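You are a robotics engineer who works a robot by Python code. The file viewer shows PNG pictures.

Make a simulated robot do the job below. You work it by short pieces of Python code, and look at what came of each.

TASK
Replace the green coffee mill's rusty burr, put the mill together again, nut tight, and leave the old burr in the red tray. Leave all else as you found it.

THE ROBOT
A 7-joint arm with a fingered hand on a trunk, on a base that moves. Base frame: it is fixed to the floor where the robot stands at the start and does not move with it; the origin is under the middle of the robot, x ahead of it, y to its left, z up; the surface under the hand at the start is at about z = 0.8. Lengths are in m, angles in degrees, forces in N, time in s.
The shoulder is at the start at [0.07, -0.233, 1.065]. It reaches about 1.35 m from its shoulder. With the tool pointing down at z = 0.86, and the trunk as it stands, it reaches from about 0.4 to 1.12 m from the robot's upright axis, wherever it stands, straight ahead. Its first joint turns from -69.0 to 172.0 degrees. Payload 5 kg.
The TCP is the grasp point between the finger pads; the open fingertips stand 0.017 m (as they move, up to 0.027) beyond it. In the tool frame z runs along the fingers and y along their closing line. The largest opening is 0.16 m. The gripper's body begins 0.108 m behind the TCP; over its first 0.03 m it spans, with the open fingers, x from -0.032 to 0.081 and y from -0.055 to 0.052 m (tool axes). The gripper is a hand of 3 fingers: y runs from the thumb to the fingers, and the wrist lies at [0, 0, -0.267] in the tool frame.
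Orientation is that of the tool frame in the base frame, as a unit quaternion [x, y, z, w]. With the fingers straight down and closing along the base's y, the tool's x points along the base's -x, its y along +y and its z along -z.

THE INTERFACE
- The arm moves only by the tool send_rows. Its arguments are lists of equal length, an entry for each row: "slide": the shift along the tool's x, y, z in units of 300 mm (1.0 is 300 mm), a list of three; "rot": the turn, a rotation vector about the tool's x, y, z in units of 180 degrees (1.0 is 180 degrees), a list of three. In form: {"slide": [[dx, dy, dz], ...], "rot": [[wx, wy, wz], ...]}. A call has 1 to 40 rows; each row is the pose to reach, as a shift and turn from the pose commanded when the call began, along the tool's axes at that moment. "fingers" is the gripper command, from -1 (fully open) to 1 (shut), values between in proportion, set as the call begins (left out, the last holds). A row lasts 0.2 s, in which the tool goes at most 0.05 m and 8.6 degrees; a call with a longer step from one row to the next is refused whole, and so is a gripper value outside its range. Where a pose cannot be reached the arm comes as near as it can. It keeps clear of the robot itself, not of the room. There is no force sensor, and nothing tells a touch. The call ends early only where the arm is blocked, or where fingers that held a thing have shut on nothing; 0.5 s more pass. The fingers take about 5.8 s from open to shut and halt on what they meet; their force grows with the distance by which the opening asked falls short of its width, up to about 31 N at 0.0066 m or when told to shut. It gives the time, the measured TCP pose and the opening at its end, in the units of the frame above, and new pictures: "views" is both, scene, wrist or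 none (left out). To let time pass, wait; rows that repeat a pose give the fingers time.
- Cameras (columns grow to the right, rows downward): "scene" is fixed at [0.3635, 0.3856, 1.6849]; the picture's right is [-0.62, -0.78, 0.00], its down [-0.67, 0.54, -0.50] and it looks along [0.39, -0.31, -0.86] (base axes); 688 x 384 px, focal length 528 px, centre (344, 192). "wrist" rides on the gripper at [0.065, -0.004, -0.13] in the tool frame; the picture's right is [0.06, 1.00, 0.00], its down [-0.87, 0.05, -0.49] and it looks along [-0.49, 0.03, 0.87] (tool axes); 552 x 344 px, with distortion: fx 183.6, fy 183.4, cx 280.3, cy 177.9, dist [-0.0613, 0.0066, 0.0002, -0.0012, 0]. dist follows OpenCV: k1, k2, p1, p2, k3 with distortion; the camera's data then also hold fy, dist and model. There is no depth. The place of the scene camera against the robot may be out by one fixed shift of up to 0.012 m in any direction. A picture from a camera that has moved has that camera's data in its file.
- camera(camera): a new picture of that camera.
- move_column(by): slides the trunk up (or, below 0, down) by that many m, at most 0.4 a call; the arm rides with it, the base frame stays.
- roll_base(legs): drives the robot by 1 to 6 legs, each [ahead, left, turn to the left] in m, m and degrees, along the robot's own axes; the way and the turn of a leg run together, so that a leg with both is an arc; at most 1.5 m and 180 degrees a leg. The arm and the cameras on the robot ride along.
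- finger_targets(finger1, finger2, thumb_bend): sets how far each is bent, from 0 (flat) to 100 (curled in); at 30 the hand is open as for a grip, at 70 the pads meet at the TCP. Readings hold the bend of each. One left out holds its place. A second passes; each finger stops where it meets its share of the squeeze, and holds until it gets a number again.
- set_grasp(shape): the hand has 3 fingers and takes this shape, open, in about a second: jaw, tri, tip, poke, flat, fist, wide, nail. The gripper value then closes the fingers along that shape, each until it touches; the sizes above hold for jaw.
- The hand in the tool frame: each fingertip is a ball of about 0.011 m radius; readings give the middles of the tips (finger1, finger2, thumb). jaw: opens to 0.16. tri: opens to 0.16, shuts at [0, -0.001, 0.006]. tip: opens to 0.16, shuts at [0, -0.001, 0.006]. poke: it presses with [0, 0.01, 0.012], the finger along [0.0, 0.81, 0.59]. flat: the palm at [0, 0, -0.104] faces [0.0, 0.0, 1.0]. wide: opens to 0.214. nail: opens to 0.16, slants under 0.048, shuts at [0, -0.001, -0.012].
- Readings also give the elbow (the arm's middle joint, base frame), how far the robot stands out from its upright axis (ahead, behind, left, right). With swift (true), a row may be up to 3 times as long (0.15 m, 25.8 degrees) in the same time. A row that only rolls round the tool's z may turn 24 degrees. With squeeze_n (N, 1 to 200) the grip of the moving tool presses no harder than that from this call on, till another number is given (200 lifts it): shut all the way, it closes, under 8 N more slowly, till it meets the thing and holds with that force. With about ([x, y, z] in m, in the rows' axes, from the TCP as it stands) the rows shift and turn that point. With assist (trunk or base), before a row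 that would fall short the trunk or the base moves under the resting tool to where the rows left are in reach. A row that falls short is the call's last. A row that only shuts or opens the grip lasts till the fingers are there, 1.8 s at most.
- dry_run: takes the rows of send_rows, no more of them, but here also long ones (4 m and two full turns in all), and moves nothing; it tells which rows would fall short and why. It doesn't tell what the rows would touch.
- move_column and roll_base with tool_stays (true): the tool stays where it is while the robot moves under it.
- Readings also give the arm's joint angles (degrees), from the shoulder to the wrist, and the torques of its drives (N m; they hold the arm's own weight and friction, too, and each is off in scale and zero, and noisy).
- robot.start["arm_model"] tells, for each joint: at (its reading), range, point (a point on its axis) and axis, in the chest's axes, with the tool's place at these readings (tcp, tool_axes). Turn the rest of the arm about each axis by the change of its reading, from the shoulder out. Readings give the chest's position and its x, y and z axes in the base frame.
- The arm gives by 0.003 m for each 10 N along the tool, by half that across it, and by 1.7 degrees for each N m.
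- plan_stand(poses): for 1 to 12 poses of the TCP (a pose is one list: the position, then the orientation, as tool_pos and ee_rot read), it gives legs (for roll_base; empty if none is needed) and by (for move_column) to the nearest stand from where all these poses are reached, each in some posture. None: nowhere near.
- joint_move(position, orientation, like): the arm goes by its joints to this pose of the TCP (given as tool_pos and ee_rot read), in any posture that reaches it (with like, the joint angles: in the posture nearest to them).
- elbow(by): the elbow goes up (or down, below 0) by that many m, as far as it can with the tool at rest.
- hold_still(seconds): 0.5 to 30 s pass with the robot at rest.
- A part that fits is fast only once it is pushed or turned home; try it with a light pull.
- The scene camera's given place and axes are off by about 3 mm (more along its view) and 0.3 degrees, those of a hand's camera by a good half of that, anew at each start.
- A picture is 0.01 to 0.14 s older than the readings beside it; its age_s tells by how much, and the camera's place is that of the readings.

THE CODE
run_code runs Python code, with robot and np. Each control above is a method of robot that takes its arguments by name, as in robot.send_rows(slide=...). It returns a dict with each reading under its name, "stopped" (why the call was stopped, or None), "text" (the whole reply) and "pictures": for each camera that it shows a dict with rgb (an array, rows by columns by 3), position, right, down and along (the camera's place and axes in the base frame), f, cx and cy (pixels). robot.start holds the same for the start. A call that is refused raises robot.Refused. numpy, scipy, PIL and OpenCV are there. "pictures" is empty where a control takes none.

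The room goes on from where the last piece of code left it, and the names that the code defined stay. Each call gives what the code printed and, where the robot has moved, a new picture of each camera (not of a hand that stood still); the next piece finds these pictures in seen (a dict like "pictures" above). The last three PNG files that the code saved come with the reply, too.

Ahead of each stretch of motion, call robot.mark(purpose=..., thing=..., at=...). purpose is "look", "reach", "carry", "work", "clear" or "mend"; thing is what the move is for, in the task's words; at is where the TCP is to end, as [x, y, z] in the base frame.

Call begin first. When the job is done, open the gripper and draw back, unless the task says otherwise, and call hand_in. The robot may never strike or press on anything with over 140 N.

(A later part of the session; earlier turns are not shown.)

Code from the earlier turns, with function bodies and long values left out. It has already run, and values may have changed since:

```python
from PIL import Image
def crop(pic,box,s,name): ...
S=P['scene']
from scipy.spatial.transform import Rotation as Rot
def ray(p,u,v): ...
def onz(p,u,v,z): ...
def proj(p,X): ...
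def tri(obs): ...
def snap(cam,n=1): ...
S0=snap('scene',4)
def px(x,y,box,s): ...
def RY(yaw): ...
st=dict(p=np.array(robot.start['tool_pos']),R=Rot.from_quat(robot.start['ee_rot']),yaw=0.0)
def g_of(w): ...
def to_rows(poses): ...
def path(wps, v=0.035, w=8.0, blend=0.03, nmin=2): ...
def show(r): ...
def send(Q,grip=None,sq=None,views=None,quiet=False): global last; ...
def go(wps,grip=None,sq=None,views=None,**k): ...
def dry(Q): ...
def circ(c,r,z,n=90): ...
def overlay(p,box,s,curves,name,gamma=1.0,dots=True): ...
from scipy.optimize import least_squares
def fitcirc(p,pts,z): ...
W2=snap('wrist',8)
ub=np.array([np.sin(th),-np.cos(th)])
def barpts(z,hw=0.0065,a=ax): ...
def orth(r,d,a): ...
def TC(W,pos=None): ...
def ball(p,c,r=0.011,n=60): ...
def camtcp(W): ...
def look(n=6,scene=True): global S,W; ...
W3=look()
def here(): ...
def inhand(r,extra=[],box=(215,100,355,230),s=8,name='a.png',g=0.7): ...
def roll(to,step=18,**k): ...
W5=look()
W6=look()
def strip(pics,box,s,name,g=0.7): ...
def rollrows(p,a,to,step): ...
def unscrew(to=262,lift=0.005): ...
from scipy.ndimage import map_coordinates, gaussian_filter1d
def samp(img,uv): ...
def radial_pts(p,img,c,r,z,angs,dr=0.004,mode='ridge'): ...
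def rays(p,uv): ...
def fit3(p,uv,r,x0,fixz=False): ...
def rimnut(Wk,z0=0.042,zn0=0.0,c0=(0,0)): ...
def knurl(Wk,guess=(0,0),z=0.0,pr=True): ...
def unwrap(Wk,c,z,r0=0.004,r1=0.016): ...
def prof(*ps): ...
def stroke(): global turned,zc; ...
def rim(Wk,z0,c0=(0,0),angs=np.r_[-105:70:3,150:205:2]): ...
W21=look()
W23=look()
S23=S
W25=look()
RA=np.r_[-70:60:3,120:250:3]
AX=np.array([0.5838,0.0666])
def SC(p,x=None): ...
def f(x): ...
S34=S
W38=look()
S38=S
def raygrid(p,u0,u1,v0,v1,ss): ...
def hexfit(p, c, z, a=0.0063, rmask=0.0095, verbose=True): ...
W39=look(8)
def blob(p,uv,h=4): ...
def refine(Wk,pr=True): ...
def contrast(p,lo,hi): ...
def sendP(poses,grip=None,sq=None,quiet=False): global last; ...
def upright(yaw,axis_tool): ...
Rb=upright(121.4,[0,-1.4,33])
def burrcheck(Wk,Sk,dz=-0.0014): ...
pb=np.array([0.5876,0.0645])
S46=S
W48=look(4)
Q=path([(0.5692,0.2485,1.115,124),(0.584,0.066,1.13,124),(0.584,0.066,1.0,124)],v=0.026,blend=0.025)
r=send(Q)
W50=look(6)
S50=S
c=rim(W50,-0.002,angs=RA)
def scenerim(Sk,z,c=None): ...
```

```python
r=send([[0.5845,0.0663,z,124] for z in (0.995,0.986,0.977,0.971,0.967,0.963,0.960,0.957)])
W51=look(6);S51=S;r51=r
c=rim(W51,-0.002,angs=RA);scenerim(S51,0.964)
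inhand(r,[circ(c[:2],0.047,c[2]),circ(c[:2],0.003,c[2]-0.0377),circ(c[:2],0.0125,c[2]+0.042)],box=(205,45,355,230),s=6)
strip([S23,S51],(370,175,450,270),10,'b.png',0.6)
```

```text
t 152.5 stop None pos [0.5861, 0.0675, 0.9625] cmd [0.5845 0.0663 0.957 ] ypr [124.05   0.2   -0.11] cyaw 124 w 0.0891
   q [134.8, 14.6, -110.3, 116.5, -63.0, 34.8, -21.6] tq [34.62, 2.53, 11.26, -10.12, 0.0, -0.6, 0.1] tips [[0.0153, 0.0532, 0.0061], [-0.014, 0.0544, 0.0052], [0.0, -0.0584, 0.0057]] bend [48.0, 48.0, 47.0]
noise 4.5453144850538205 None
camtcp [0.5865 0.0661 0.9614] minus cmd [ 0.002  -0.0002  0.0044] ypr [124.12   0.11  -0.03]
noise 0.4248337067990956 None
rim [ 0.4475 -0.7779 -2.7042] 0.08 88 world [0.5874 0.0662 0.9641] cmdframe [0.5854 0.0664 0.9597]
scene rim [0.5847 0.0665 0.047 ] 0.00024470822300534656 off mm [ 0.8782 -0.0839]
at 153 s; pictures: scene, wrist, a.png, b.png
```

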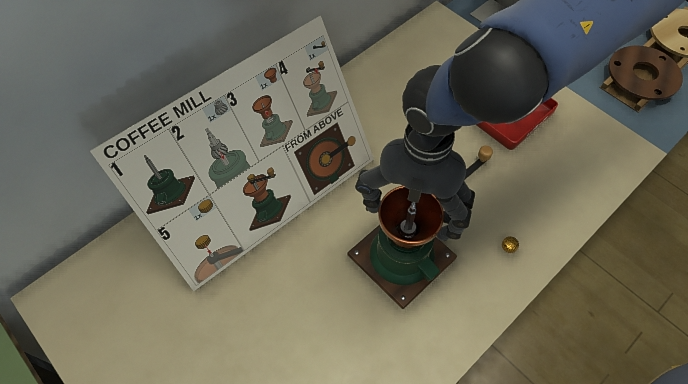

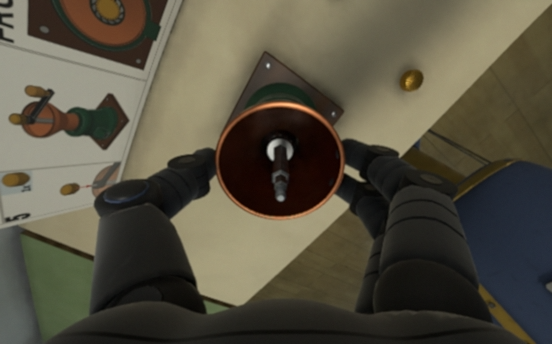

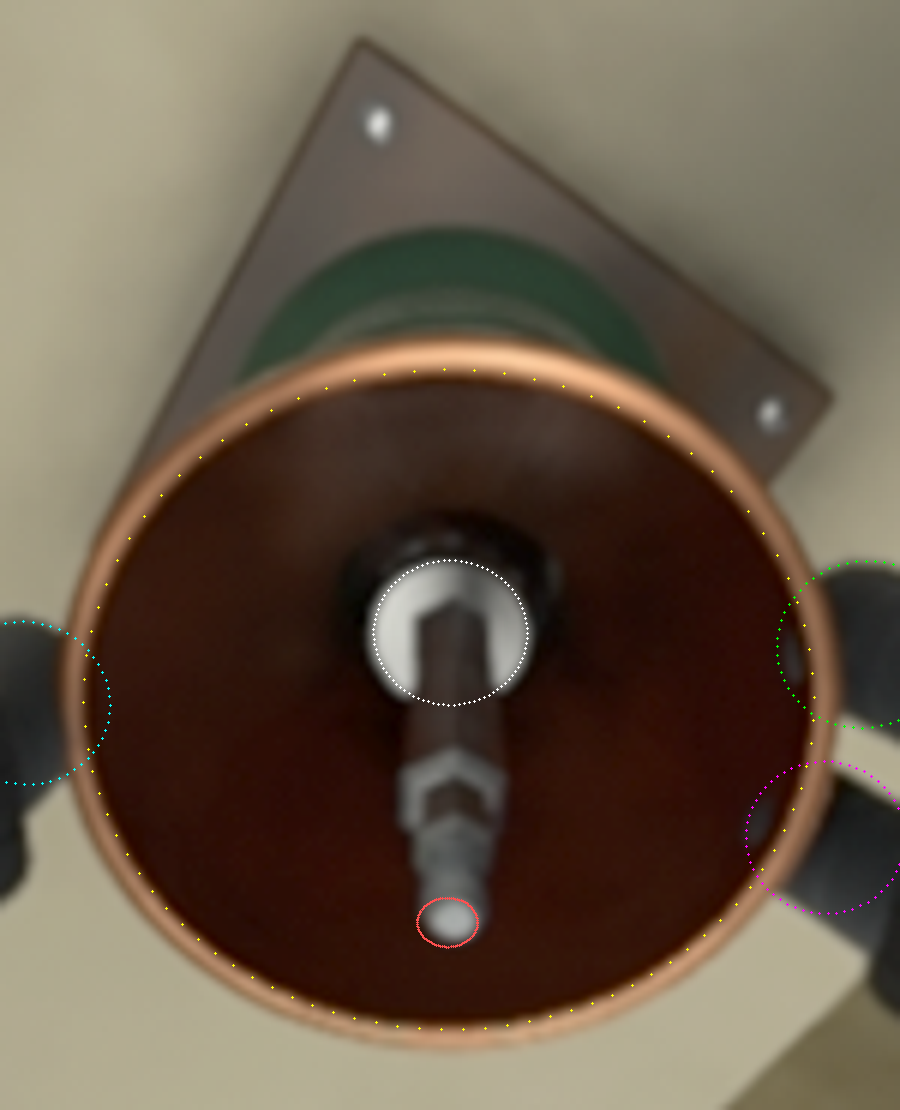

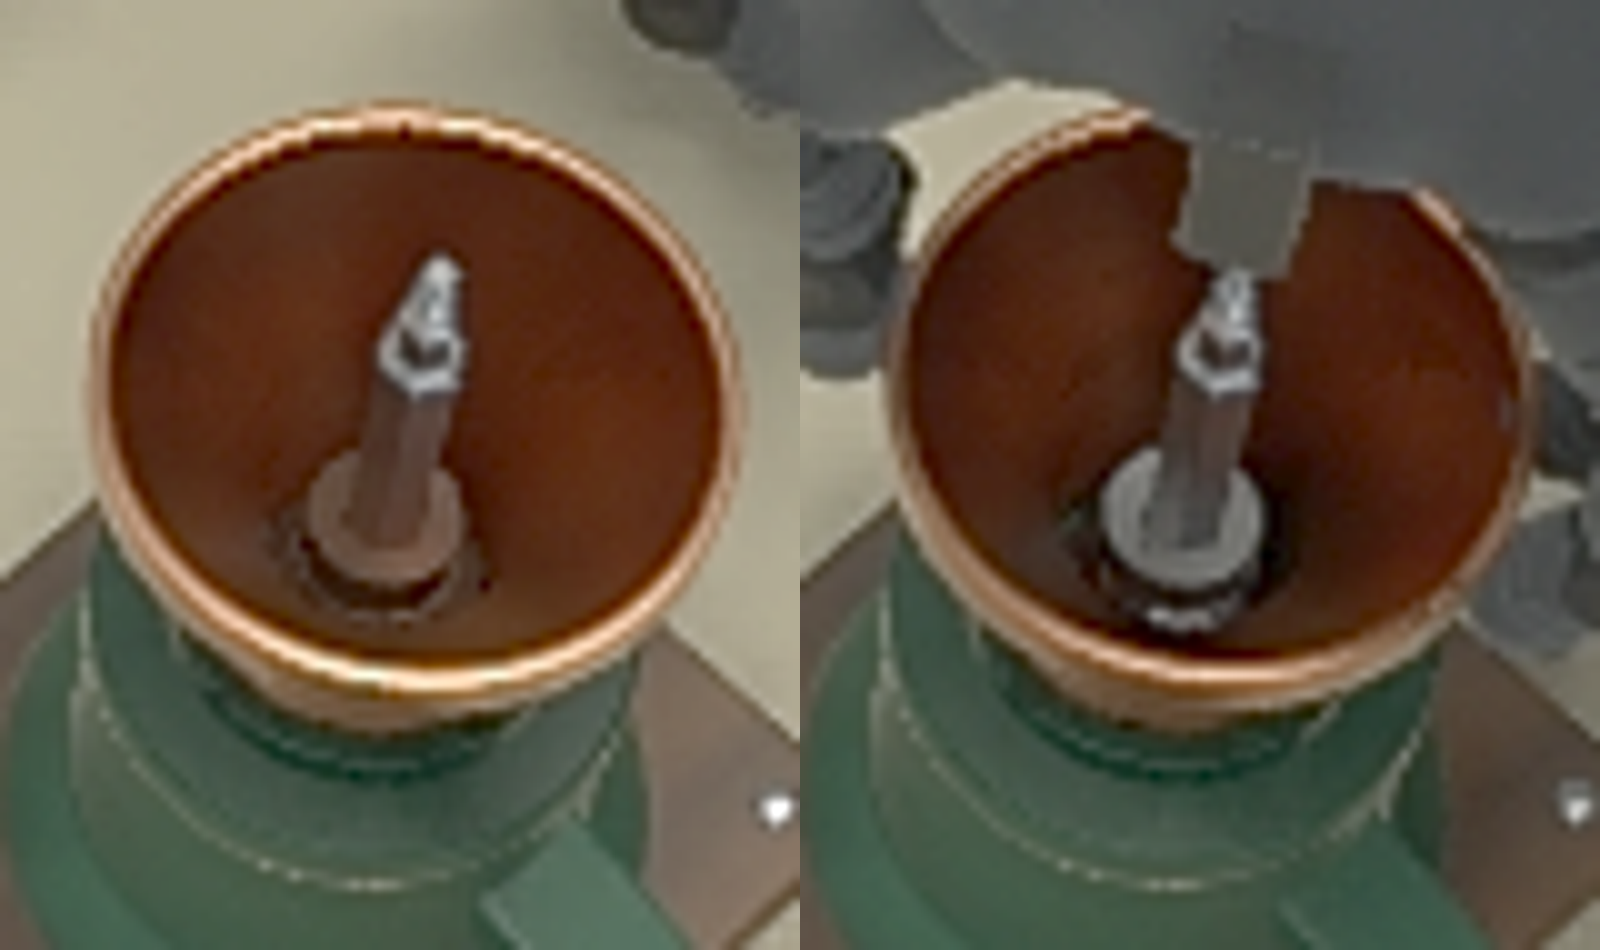

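```python
robot.mark(purpose='clear',thing='hopper',at=[0.5845,0.0663,1.0])
r=send([[0.5845,0.0663,z,124] for z in (0.9585,0.96,0.961,0.964,0.975,0.995)],grip=0.118)
robot.mark(purpose='reach',thing='crank',at=[0.632,-0.108,0.816])
Q=path([(0.5845,0.0663,1.055,108),(0.632,-0.108,1.04,30),(0.632,-0.108,0.885,-58),(0.632,-0.108,0.842,-63)],v=0.028,w=8.4,blend=0.022)
dry(Q);r=send(Q,grip=0.036)
W52=look(8);S52=S;r52=r
scenerim(S52,0.964)
zt=camtcp(W52)[0][2]-0.8125
h52=hexfit(TC(W52),[0,0],zt,0.0043,0.008)
h25=hexfit(TC(W25),[0,0.003],0.005,0.0043,0.008)
hS=hexfit(SC(S38),onz(SC(S38),452.5,182.5,0.8125)[:2],0.8125,0.0043,0.008)
print(tri([(W52,*proj(TC(W52),[*h52[0],zt])[0]),(W25,*proj(TC(W25),[*h25[0],0.005])[0]),(SC(S38),*proj(SC(S38),[*hS[0],0.8125])[0])]))
inhand(r,[circ(h52[0],0.0118,zt),circ(h52[0],0.0118,zt+0.0115)],box=(215,115,345,255),s=7,g=0.55)
overlay(W38,(75,185,155,230),16,[],'b.png',0.55)
overlay(W39,(255,250,340,298),16,[],'c.png',0.55);
```

```text
t 154.2 stop None pos [0.5843, 0.0669, 0.9965] cmd [0.5845 0.0663 0.995 ] ypr [124.05   0.2   -0.11] cyaw 124 w 0.1166
   q [136.9, 15.0, -109.1, 114.9, -64.7, 38.1, -23.2] tq [37.96, 3.54, 13.61, -11.89, -0.01, -0.11, 0.02] tips [[0.0147, 0.07, 0.0073], [-0.0147, 0.0693, 0.0052], [-0.0002, -0.0714, 0.0046]] bend [40.0, 41.0, 41.0]
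would fall short: row 23, 24, 25 (row 23: joint 3, 7 at its end (1 is at the shoulder); short by 0.003 m and 34.0 degrees; another posture of the arm reaches the last pose; with assist the robot looks for a place from which the rows are in reach)
fingertips at the last pose, as now bent (base frame): [[0.689, -0.061, 0.837], [0.701, -0.088, 0.838], [0.57, -0.138, 0.839]]
t 159.6 stop None pos [0.6327, -0.1048, 0.8432] cmd [ 0.632 -0.108  0.842] ypr [-63.19   0.04  -0.16] cyaw -63.0 w 0.0355
   q [124.2, 30.9, -115.8, 121.9, -68.9, 20.8, 151.3] tq [41.85, -5.2, 16.13, -7.41, 0.27, -0.22, -0.02] tips [[0.0154, 0.0279, 0.0057], [-0.0146, 0.0278, 0.0066], [0.0001, -0.0294, 0.0049]] bend [61.0, 61.0, 61.0]
noise 2.5762579334644236 None
camtcp [ 0.6318 -0.1063  0.8435] minus cmd [-0.0002  0.0017  0.0015] ypr [-63.16   0.02  -0.06]
noise 0.42556486696543927 None
scene rim [0.5854 0.0668 0.0471] 0.00011422120660383242 off mm [1.6246 0.2382]
hex c 0.05 -0.73 apothem 4.38 vertex -6.7 blur 0.72 rms 1.80
hex c 0.57 3.12 apothem 4.65 vertex -3.8 blur 0.91 rms 2.13
hex c 631.59 -107.13 apothem 4.05 vertex -9.3 blur 0.29 rms 7.95
(array([ 0.6309, -0.1052,  0.816 ]), [array([0.59, 0.14]), array([-1.17, -0.51]), array([-0.14, -0.17])])
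at 160 s; pictures: scene, wrist, a.png, b.png, c.png
```

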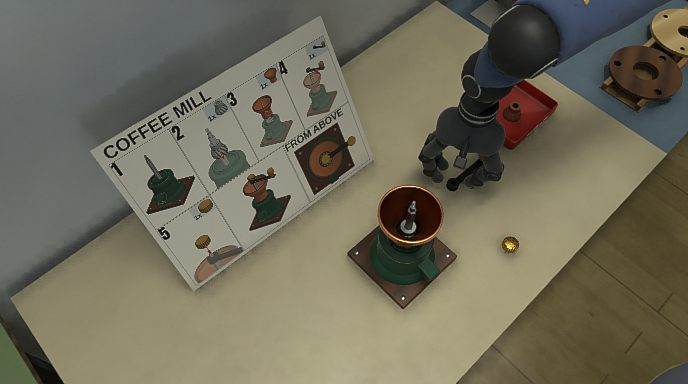

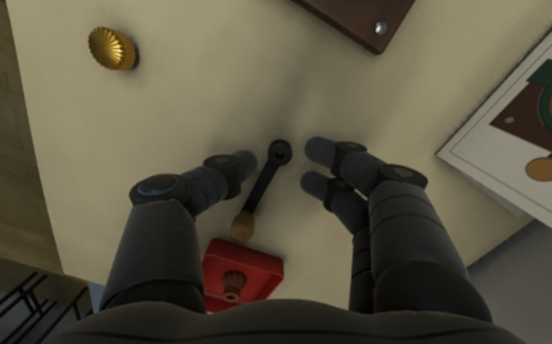

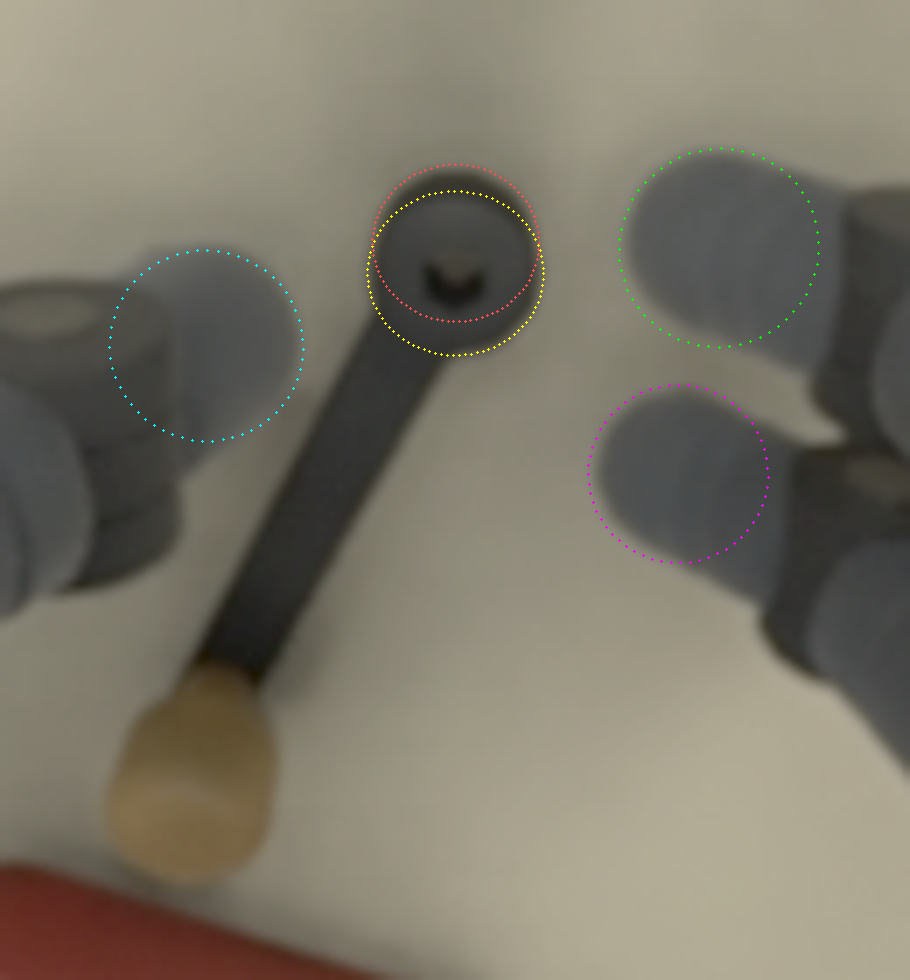

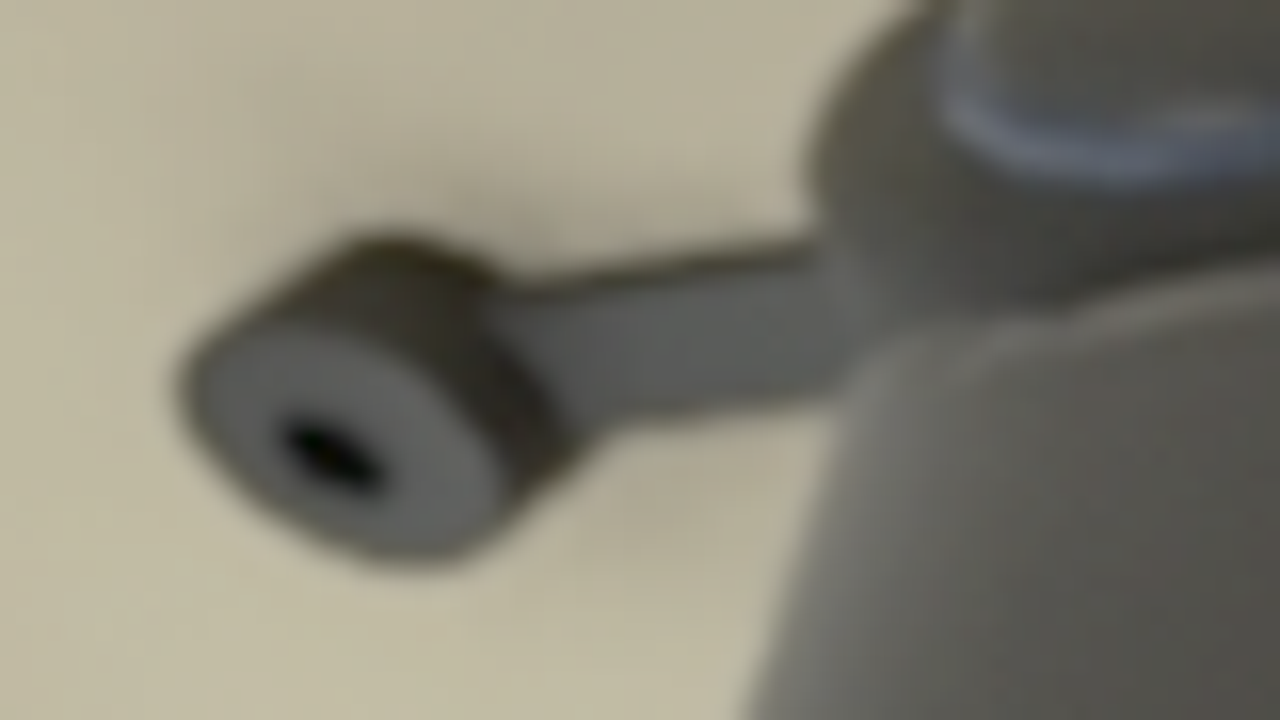

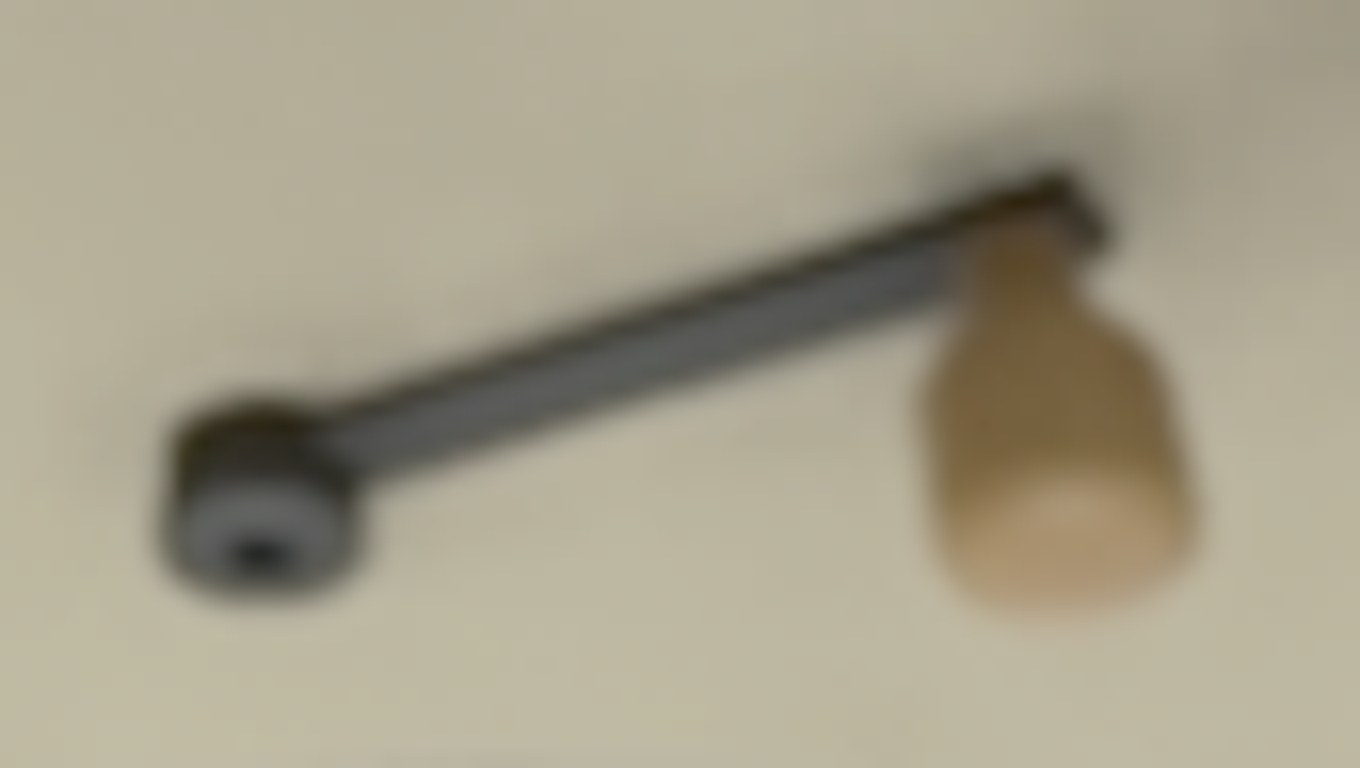

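```python
Rc=RY(-63)*Rot.from_rotvec(np.radians([-1.5,0,0]))
pc=np.array([0.6316,-0.1083])
r=sendP([(np.r_[pc,z],Rc) for z in (0.837,0.828,0.820,0.816,0.8138)],grip=0.030)
W53=look(8);S53=S;r53=r
h53=hexfit(TC(W53),[0,0],0.0045,0.0043,0.008)
inhand(r,[circ(h53[0],0.0118,0.0045)],box=(215,115,345,270),s=7,g=0.55)
```

```text
t 161.0 stop None pos [0.6324, -0.1065, 0.8188] cmd [ 0.6316 -0.1083  0.8138] ypr [-63.34   0.11   1.28] cyaw -63.0 w 0.0301
   q [122.0, 31.6, -116.2, 122.9, -67.8, 16.9, 152.0] tq [37.1, -5.64, 12.66, -6.32, 0.22, -0.99, -0.01] tips [[0.015, 0.0255, 0.0071], [-0.0151, 0.0268, 0.0067], [-0.0002, -0.0275, 0.0058]] bend [62.0, 62.0, 62.0]
noise 3.4091828634294297 None
camtcp [ 0.6315 -0.1082  0.8186] minus cmd [-0.0001  0.0001  0.0048] ypr [-63.34   0.12   1.28]
noise 0.4241189488452842 None
hex c 1.56 -0.39 apothem 3.19 vertex -1.0 blur 1.39 rms 2.77
at 161 s; pictures: scene, wrist, a.png
```

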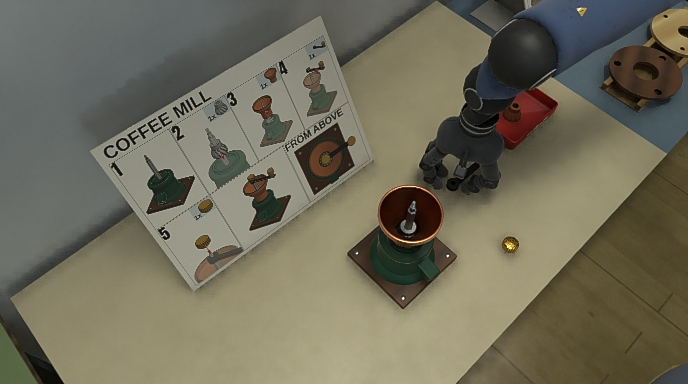

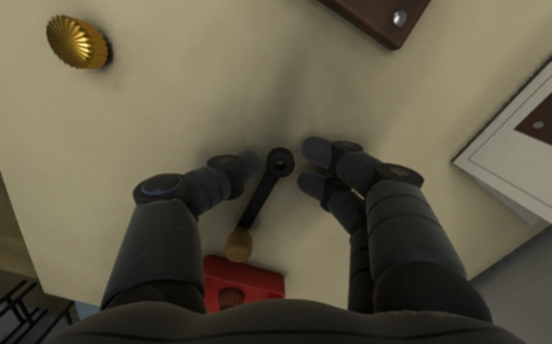

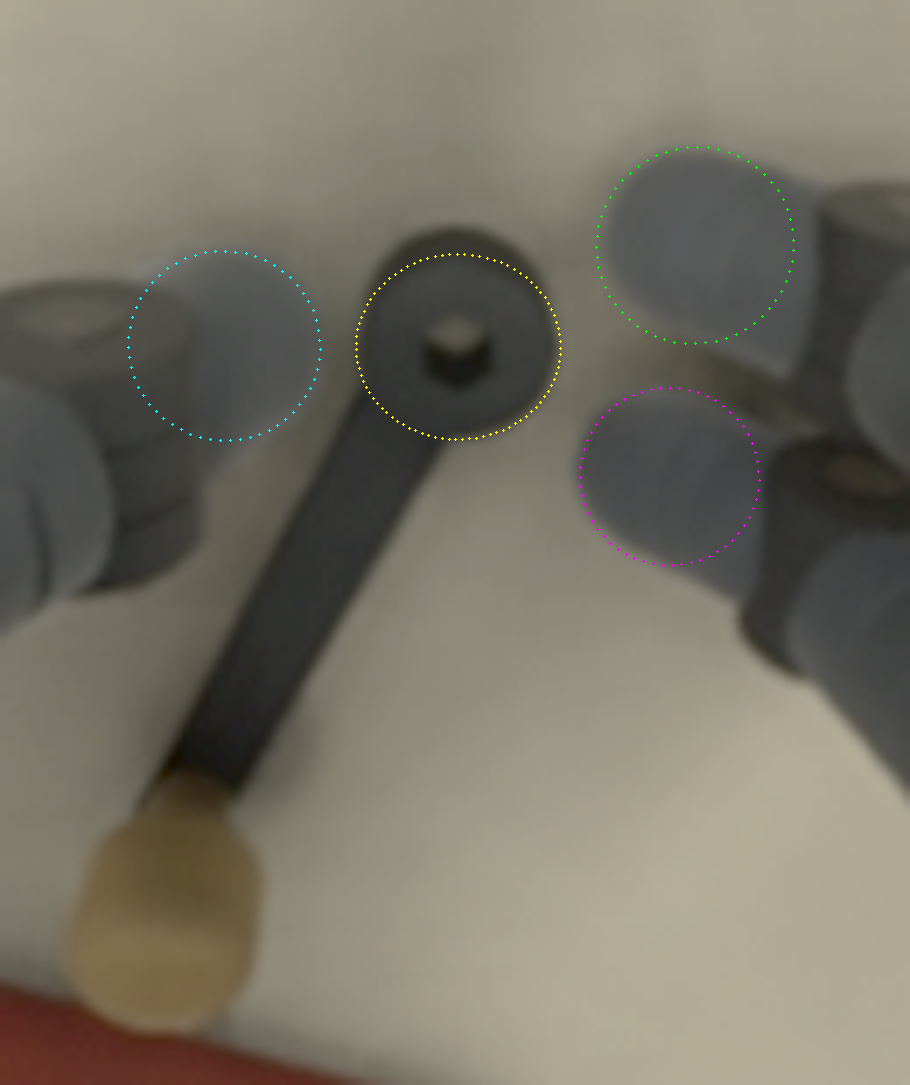

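```python
r=sendP([(st['p'],Rc)],grip=0,sq=12)
W54=look(6);S54=S;r54=r
strip([W21,W53,W54],(220,125,320,275),5.5,'a.png',0.55)
```

```text
t 162.3 stop None pos [0.6321, -0.1072, 0.8201] cmd [ 0.6316 -0.1083  0.8138] ypr [-63.18   0.15   1.12] cyaw -63.0 w 0.0134
   q [122.1, 31.5, -116.2, 122.9, -67.9, 17.0, 151.9] tq [37.07, -5.94, 14.16, -7.37, 0.96, -1.31, 0.06] tips [[0.015, 0.0125, 0.0059], [-0.0152, 0.0147, 0.0064], [0.0003, -0.0208, 0.0053]] bend [69.0, 69.0, 65.0]
noise 5.761037774954682 None
camtcp [ 0.6321 -0.1081  0.8189] minus cmd [0.0005 0.0002 0.0051] ypr [-63.19   0.08   1.09]
noise 0.4230446039244186 None
at 162 s; pictures: scene, wrist, a.png
```

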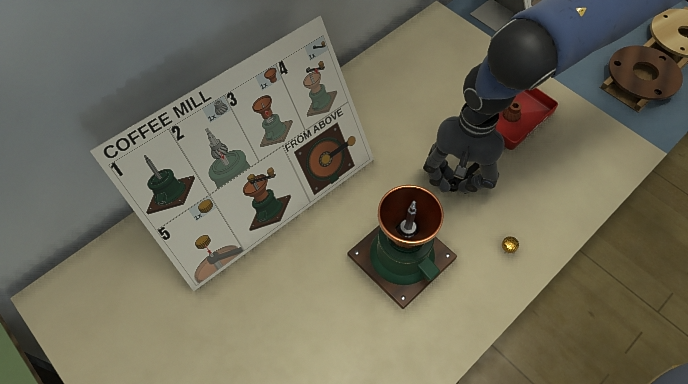

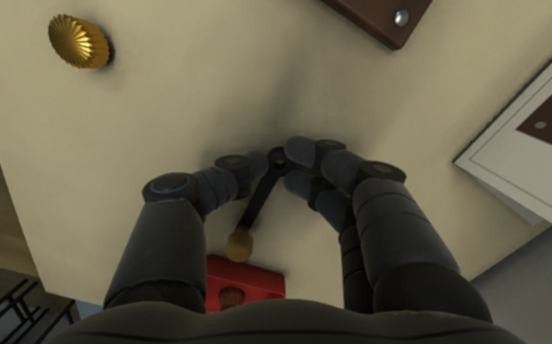

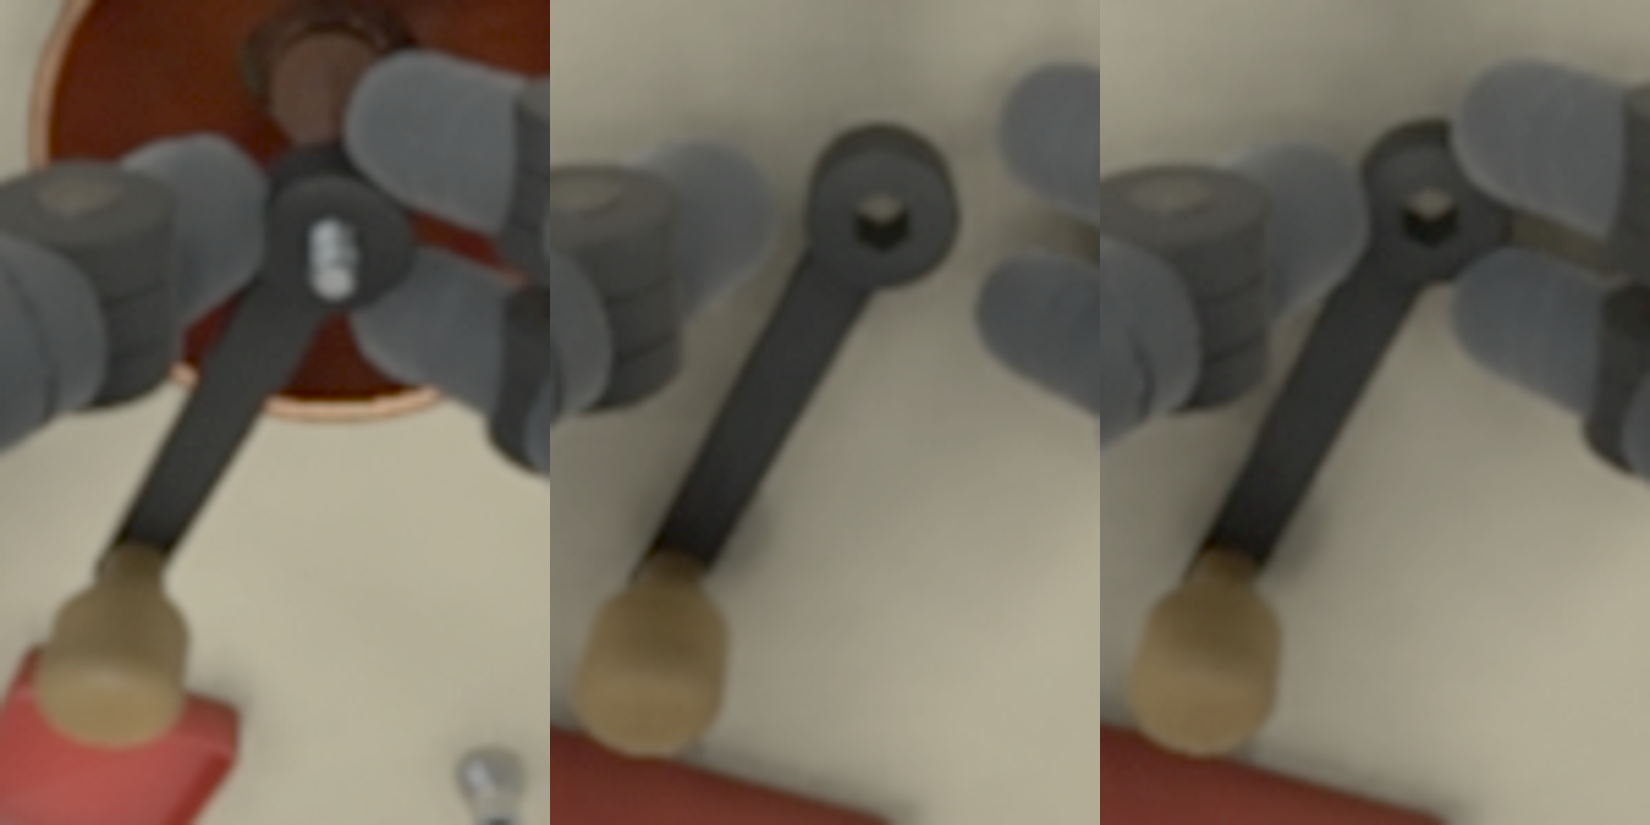

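```python
robot.mark(purpose='carry',thing='crank',at=[0.584,0.066,0.995])
r=sendP([(np.r_[pc,z],Rc) for z in (0.818,0.822,0.828,0.835,0.84)])
W55=look(6);S55=S;r55=r
strip([W23,W54,W55],(220,125,320,275),5.5,'a.png',0.55)
```

```text
t 163.6 stop None pos [0.6313, -0.1073, 0.8414] cmd [ 0.6316 -0.1083  0.84  ] ypr [-63.18   0.06   1.85] cyaw -63.0 w 0.0087
   q [124.1, 31.9, -115.6, 123.2, -68.2, 18.6, 152.1] tq [40.75, -6.22, 15.81, -7.58, 0.08, -0.2, -0.05] tips [[0.0148, 0.011, 0.0048], [-0.0155, 0.0134, 0.0066], [0.0, -0.0154, 0.0036]] bend [70.0, 69.0, 67.0]
noise 2.531532459958561 None
camtcp [ 0.6309 -0.108   0.8425] minus cmd [-0.0007  0.0003  0.0025] ypr [-63.24   0.12   1.89]
noise 0.42424511971091733 None
at 164 s; pictures: scene, wrist, a.png
```

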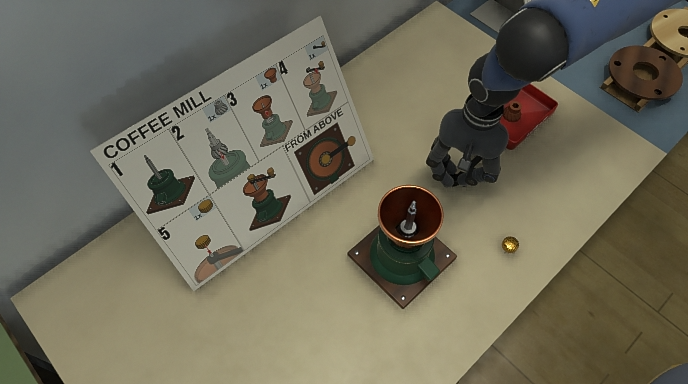

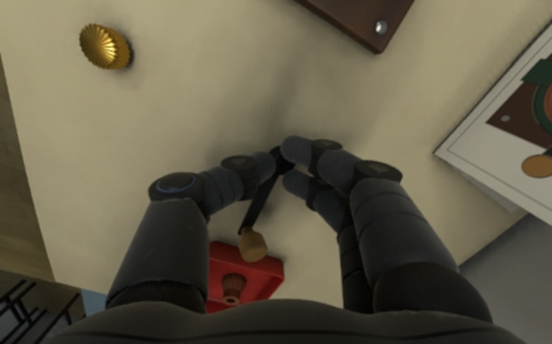

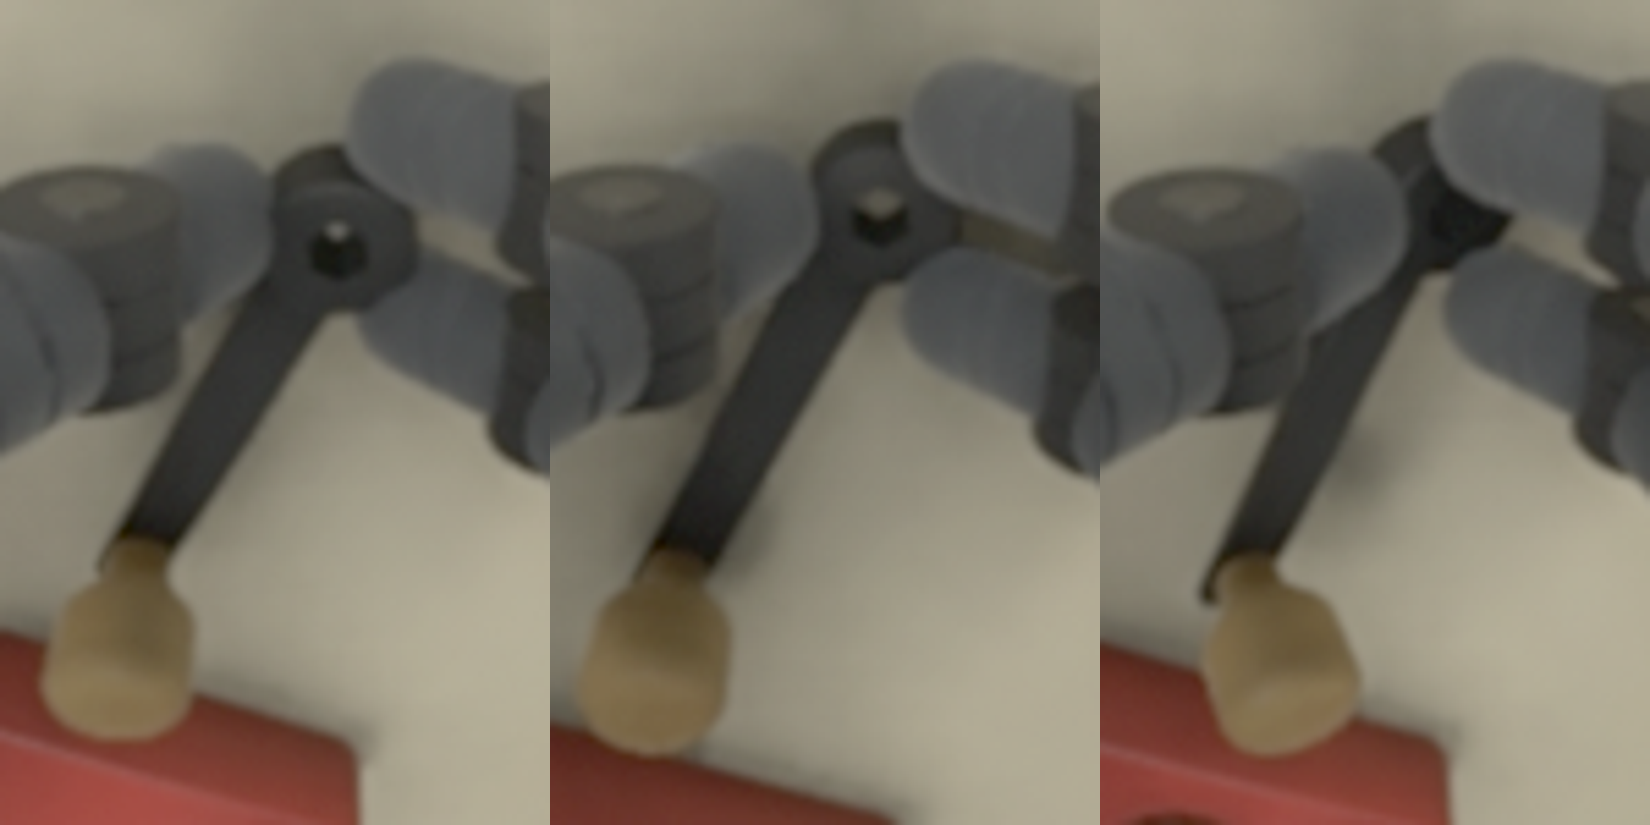

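```python
robot.mark(purpose='mend',thing='crank',at=[0.6316,-0.1083,0.819])
r=sendP([(np.r_[pc,z],Rc) for z in (0.836,0.829,0.824,0.8205,0.818)])
W56=look(4);S56=S
r=sendP([(st['p'],Rc)],grip=0.042,sq=6)
W57=look(6);S57=S;r57=r
strip([W55,W56,W57],(220,125,320,275),5.5,'a.png',0.55)
```

```text
t 165.1 stop None pos [0.6323, -0.1056, 0.8263] cmd [ 0.6316 -0.1083  0.818 ] ypr [-63.09   0.12   1.94] cyaw -63.0 w 0.0091
   q [122.6, 31.8, -115.9, 123.2, -67.8, 16.9, 152.1] tq [35.24, -6.77, 10.58, -5.51, -0.19, -0.66, -0.01] tips [[0.0154, 0.0084, 0.0045], [-0.0157, 0.0124, 0.0063], [-0.0001, -0.0177, 0.0038]] bend [71.0, 70.0, 66.0]
noise 2.1277002576744906 None
camtcp [ 0.6312 -0.1083  0.826 ] minus cmd [-0.0004  0.      0.008 ] ypr [-63.21   0.04   2.05]
noise 0.42281244953165376 None
t 166.6 stop None pos [0.6329, -0.1064, 0.8198] cmd [ 0.6316 -0.1083  0.818 ] ypr [-63.19  -0.18   1.46] cyaw -63.0 w 0.043
   q [122.3, 31.5, -116.1, 123.1, -67.8, 16.7, 152.1] tq [41.59, -4.94, 15.83, -6.43, 0.07, -0.17, 0.04] tips [[0.0147, 0.0317, 0.0067], [-0.0151, 0.0321, 0.0059], [0.0002, -0.033, 0.0049]] bend [59.0, 59.0, 59.0]
noise 3.0669725509828827 None
camtcp [ 0.6334 -0.1069  0.8196] minus cmd [0.0018 0.0014 0.0016] ypr [-63.12  -0.03   1.57]
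noise 0.42354108628068476 None
at 167 s; pictures: scene, wrist, a.png
```

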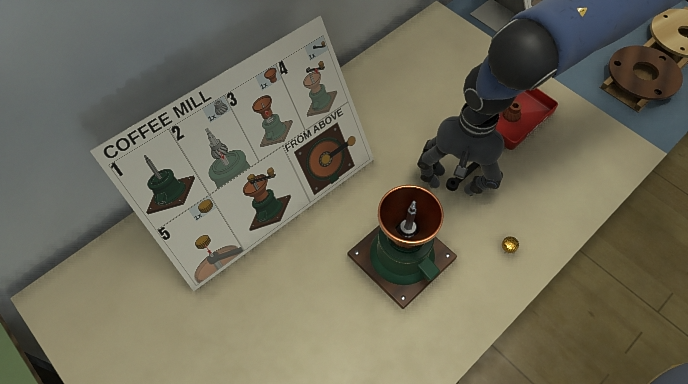

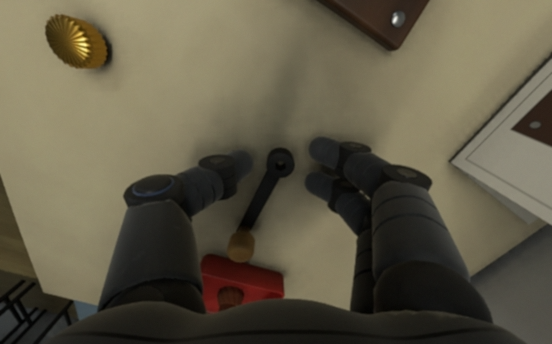

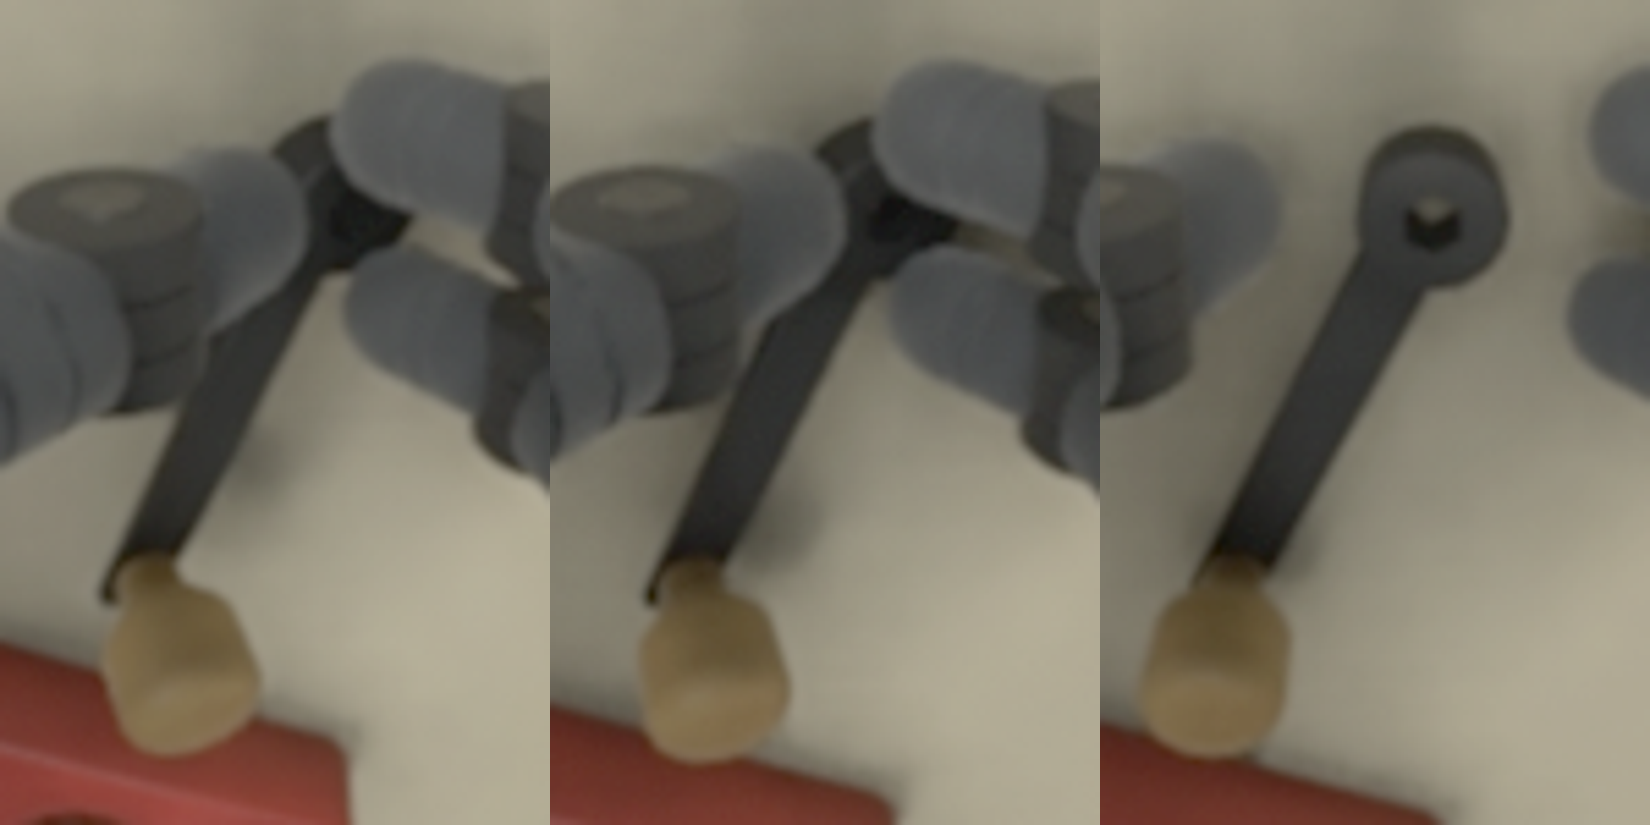

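```python
def onaxis(Wk,c):
    # hand camera placed by the (then centred) hopper rim
    p,R=camtcp(Wk);q=dict(Wk);q['position']=Wk['position']+np.r_[AX,0.964]-(p+R.apply(c));return q
V3,V5,V6=[onaxis(w,rim(w,0.041)) for w in (W3,W5,W6)]
V2=onaxis(W2,rim(W2,0.072))
def knobmask(p):
    im=p['rgb'].astype(float)+2
    return im
def supports(p,box,lo=0.17,hi=0.40,n=24):
    im=np.array(Image.fromarray(p['rgb']).crop(box).resize(((box[2]-box[0])*8,(box[3]-box[1])*8),Image.BICUBIC)).astype(float)
    return im
KN=[(0.0105,0.0),(0.013,-0.003),(0.013,-0.022),(0.006,-0.029),(0.006,-0.036)]
def knobcv(c,zt): return [circ(c,r,zt+dz,50) for r,dz in KN]
kc=AX+ub*0.085
def around(p,X,h,s,cv,g=0.6):
    u,v=proj(p,X)[0].round().astype(int);return overlay(p,(u-h,v-h,u+h,v+h),s,cv,None,g)
cv=knobcv(kc,1.016)
X=np.r_[kc,1.0]
Image.fromarray(np.vstack([np.hstack([around(V3,X,28,10,cv),around(V6,X,28,10,cv)]),np.hstack([around(V5,X,40,7,cv),around(SC(S0),X,20,14,cv)])])).save('a.png')
```

```text
rim [-0.5467 -0.2799 40.4243] 0.1 87 world [0.5833 0.0667 0.9626] cmdframe [ 0.6325 -0.1084  0.7776]
rim [-0.7162 -0.4361 40.8523] 0.1 87 world [0.5847 0.0651 0.9639] cmdframe [ 0.6325 -0.1087  0.7772]
rim [-0.5853 -0.6326 41.4441] 0.08 87 world [0.5843 0.0665 0.9634] cmdframe [ 0.6323 -0.1086  0.7766]
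rim [ 1.9913  4.5168 73.9515] 0.06 87 world [0.5832 0.0659 0.9618] cmdframe [ 0.6364 -0.1036  0.7442]
at 167 s; pictures: a.png
```

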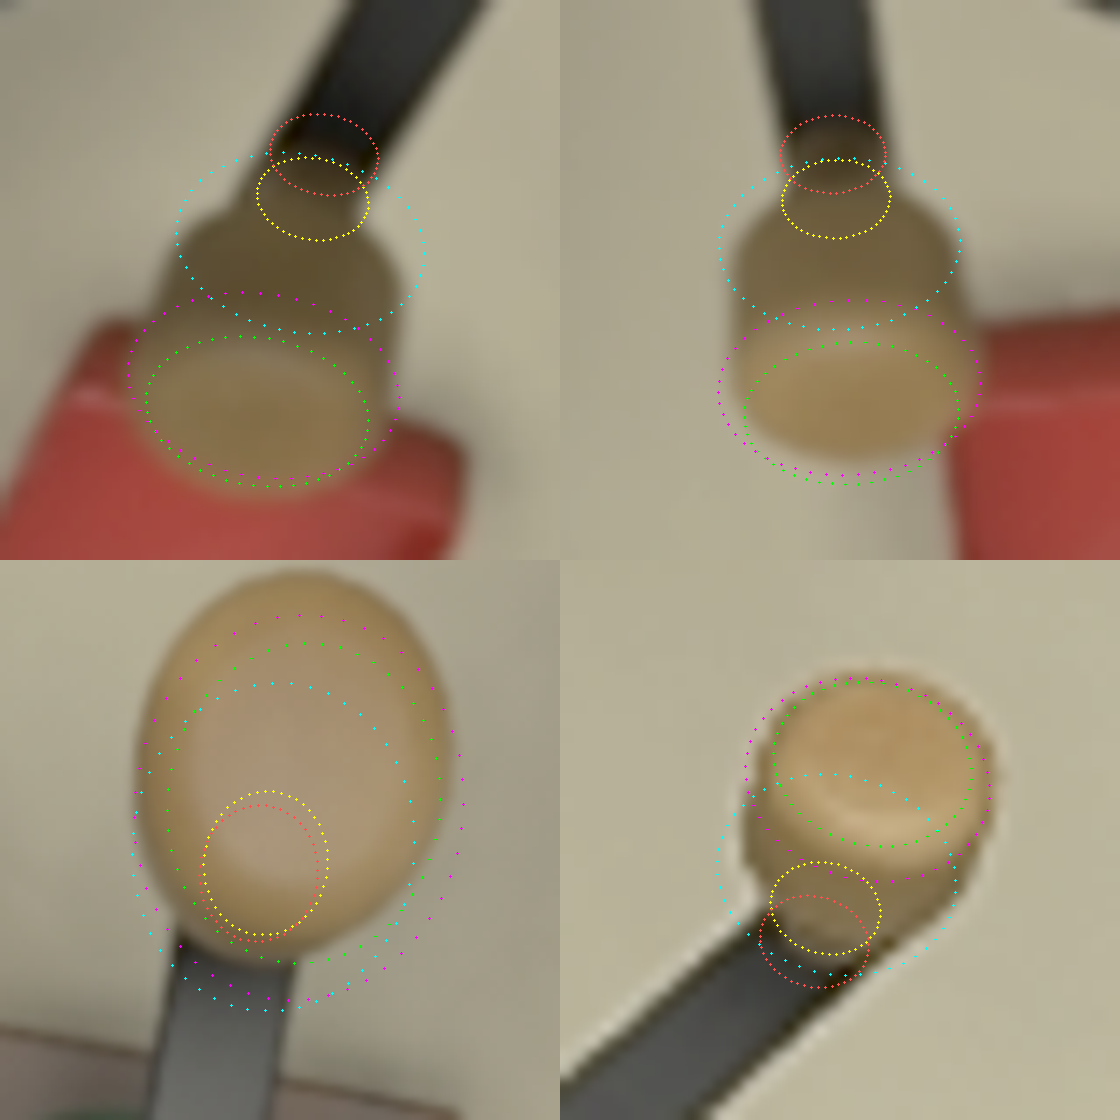

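```python
from scipy.ndimage import spline_filter
def knobpts(L,zt,rk):
    # crank frame: origin hub top centre, x to knob, z up
    return np.vstack([circ([L,0],r,zt+dz,40) for r,dz in [(rk-0.003,0),(rk-0.0009,-0.0009),(rk,-0.003),(rk,-0.016),(rk-0.002,-0.020)]])
def support(p,X,dirs):
    uv=proj(p,X);d=uv@dirs.T;return d.max(0),uv[d.argmax(0)]
def edges(p,X,dirs,h=3.0):
    s,q=support(p,X,dirs);ts=np.linspace(-h,h,61);sf=[spline_filter(np.sqrt(p['rgb'][...,k].astype(float))) for k in range(3)];out=[]
    for si,qi,d in zip(s,q,dirs):
        uv=qi+ts[:,None]*d
        g=sum(gaussian_filter1d(map_coordinates(f,[uv[:,1],uv[:,0]],order=3,prefilter=False,mode='mirror'),3,order=1)**2 for f in sf)
        out.append(si+ts[np.argmax(g)])
    return np.array(out)
def dirs_away(p,Xc,Xn,cut=0.45):
    a=np.radians(np.arange(0,360,12));d=np.c_[np.cos(a),np.sin(a)];n=proj(p,Xn)[0]-proj(p,Xc)[0];n/=np.linalg.norm(n);return d[d@n<cut]
Rcr=Rot.from_euler('z',-85.7,degrees=True);O=np.r_[AX,0.9887]
x=np.array([0.0875,0.0255,0.0125,-85.7])
views=[V2,V3,SC(S0)]
def Xk(x): return O+Rot.from_euler('z',x[3],degrees=True).apply(knobpts(*x[:3]))
for it in range(3):
    obs=[]
    for p in views:
        d=dirs_away(p,O+Rcr.apply([0.088,0,0.02]),O+Rcr.apply([0.08,0,-0.01]),0.1);obs.append((p,d,edges(p,Xk(x),d)))
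    s=least_squares(lambda x:np.concatenate([support(p,Xk(x),d)[0]-e for p,d,e in obs]),x,loss='soft_l1',f_scale=0.3,x_scale=[1e-3,1e-3,1e-3,1]);x=s.x
print(x,np.std(s.fun));KP=x[:3].copy()
def crankR(q): return Rot.from_euler('ZYX',q[3:6],degrees=True)  # yaw, pitch (+ = knob down), roll
def crankcv(q):
    R=crankR(q);L,zt,rk=KP
    a=np.radians(np.arange(30,391,60));hx=np.c_[0.005*np.cos(a),0.005*np.sin(a),np.zeros(7)];hx=np.vstack([np.linspace(hx[i],hx[i+1],6) for i in range(6)])
    return [q[:3]+R.apply(c) for c in [circ([0,0],0.0115,0),circ([0,0],0.0115,-0.0115),np.vstack([circ([L,0],rk,zt-0.003),circ([L,0],rk,zt-0.016)]),hx,hx+[0,0,-0.0115],circ([L,0],0.0055,zt-0.035,40)]]
q=np.array([0.632,-0.107,0.8125,-84,-4,0.0])
def Xq(q): return q[:3]+crankR(q).apply(knobpts(*KP))
def Xh(q): return q[:3]+crankR(q).apply(np.vstack([circ([0,0],0.0115,-0.0005),circ([0,0],0.0115,-0.011)]))
def fitcrank(q,kviews,hviews,prior,sig,its=4):
    for it in range(its):
        obs=[];R=crankR(q)
        for p in kviews:
            d=dirs_away(p,q[:3]+R.apply([0.088,0,0.02]),q[:3]+R.apply([0.08,0,-0.01]),0.1);obs.append((p,Xq,d,edges(p,Xq(q),d,5 if it==0 else 2.5)))
        for p in hviews:
            d=dirs_away(p,q[:3],q[:3]+R.apply([0.03,0,0]),0.6);obs.append((p,Xh,d,edges(p,Xh(q),d,4 if it==0 else 2)))
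        s=least_squares(lambda q:np.concatenate([support(p,F(q),d)[0]-e for p,F,d,e in obs]+[(q-prior)/sig]),q,loss='soft_l1',f_scale=0.3,x_scale=[1e-3]*3+[1]*3);q=s.x
    print('crank',q,'rms',np.std(s.fun[:-6]));return q
qa=fitcrank(np.array([0.632,-0.107,0.8125,-86,-4,0.0]),[W52,SC(S38),W39],[W52,SC(S38),W39,W38],q,np.array([1,1,1,100,100,100]))
q57=fitcrank(np.r_[0.633,-0.106,qa[2],-84,qa[4],0],[W57],[W57],np.r_[qa[:5],0],np.array([1,1,0.0003,100,0.3,0.3]))
overlay(W57,(215,135,315,275),8,crankcv(q57),'a.png',0.55)
kgrip=q57[:3]+crankR(q57).apply([KP[0],0,KP[1]-0.010]);print(kgrip)
```

```text
[  0.0862   0.028    0.0125 -85.7626] 0.20448753165456804
crank [  0.6318  -0.1077   0.8105 -87.0295  -2.0669   2.5437] rms 0.8360548800436511
crank [  0.6341  -0.1078   0.8104 -86.0876  -0.4388  -0.0025] rms 0.2897322671593745
[ 0.64   -0.1936  0.8291]
at 167 s; pictures: a.png
```

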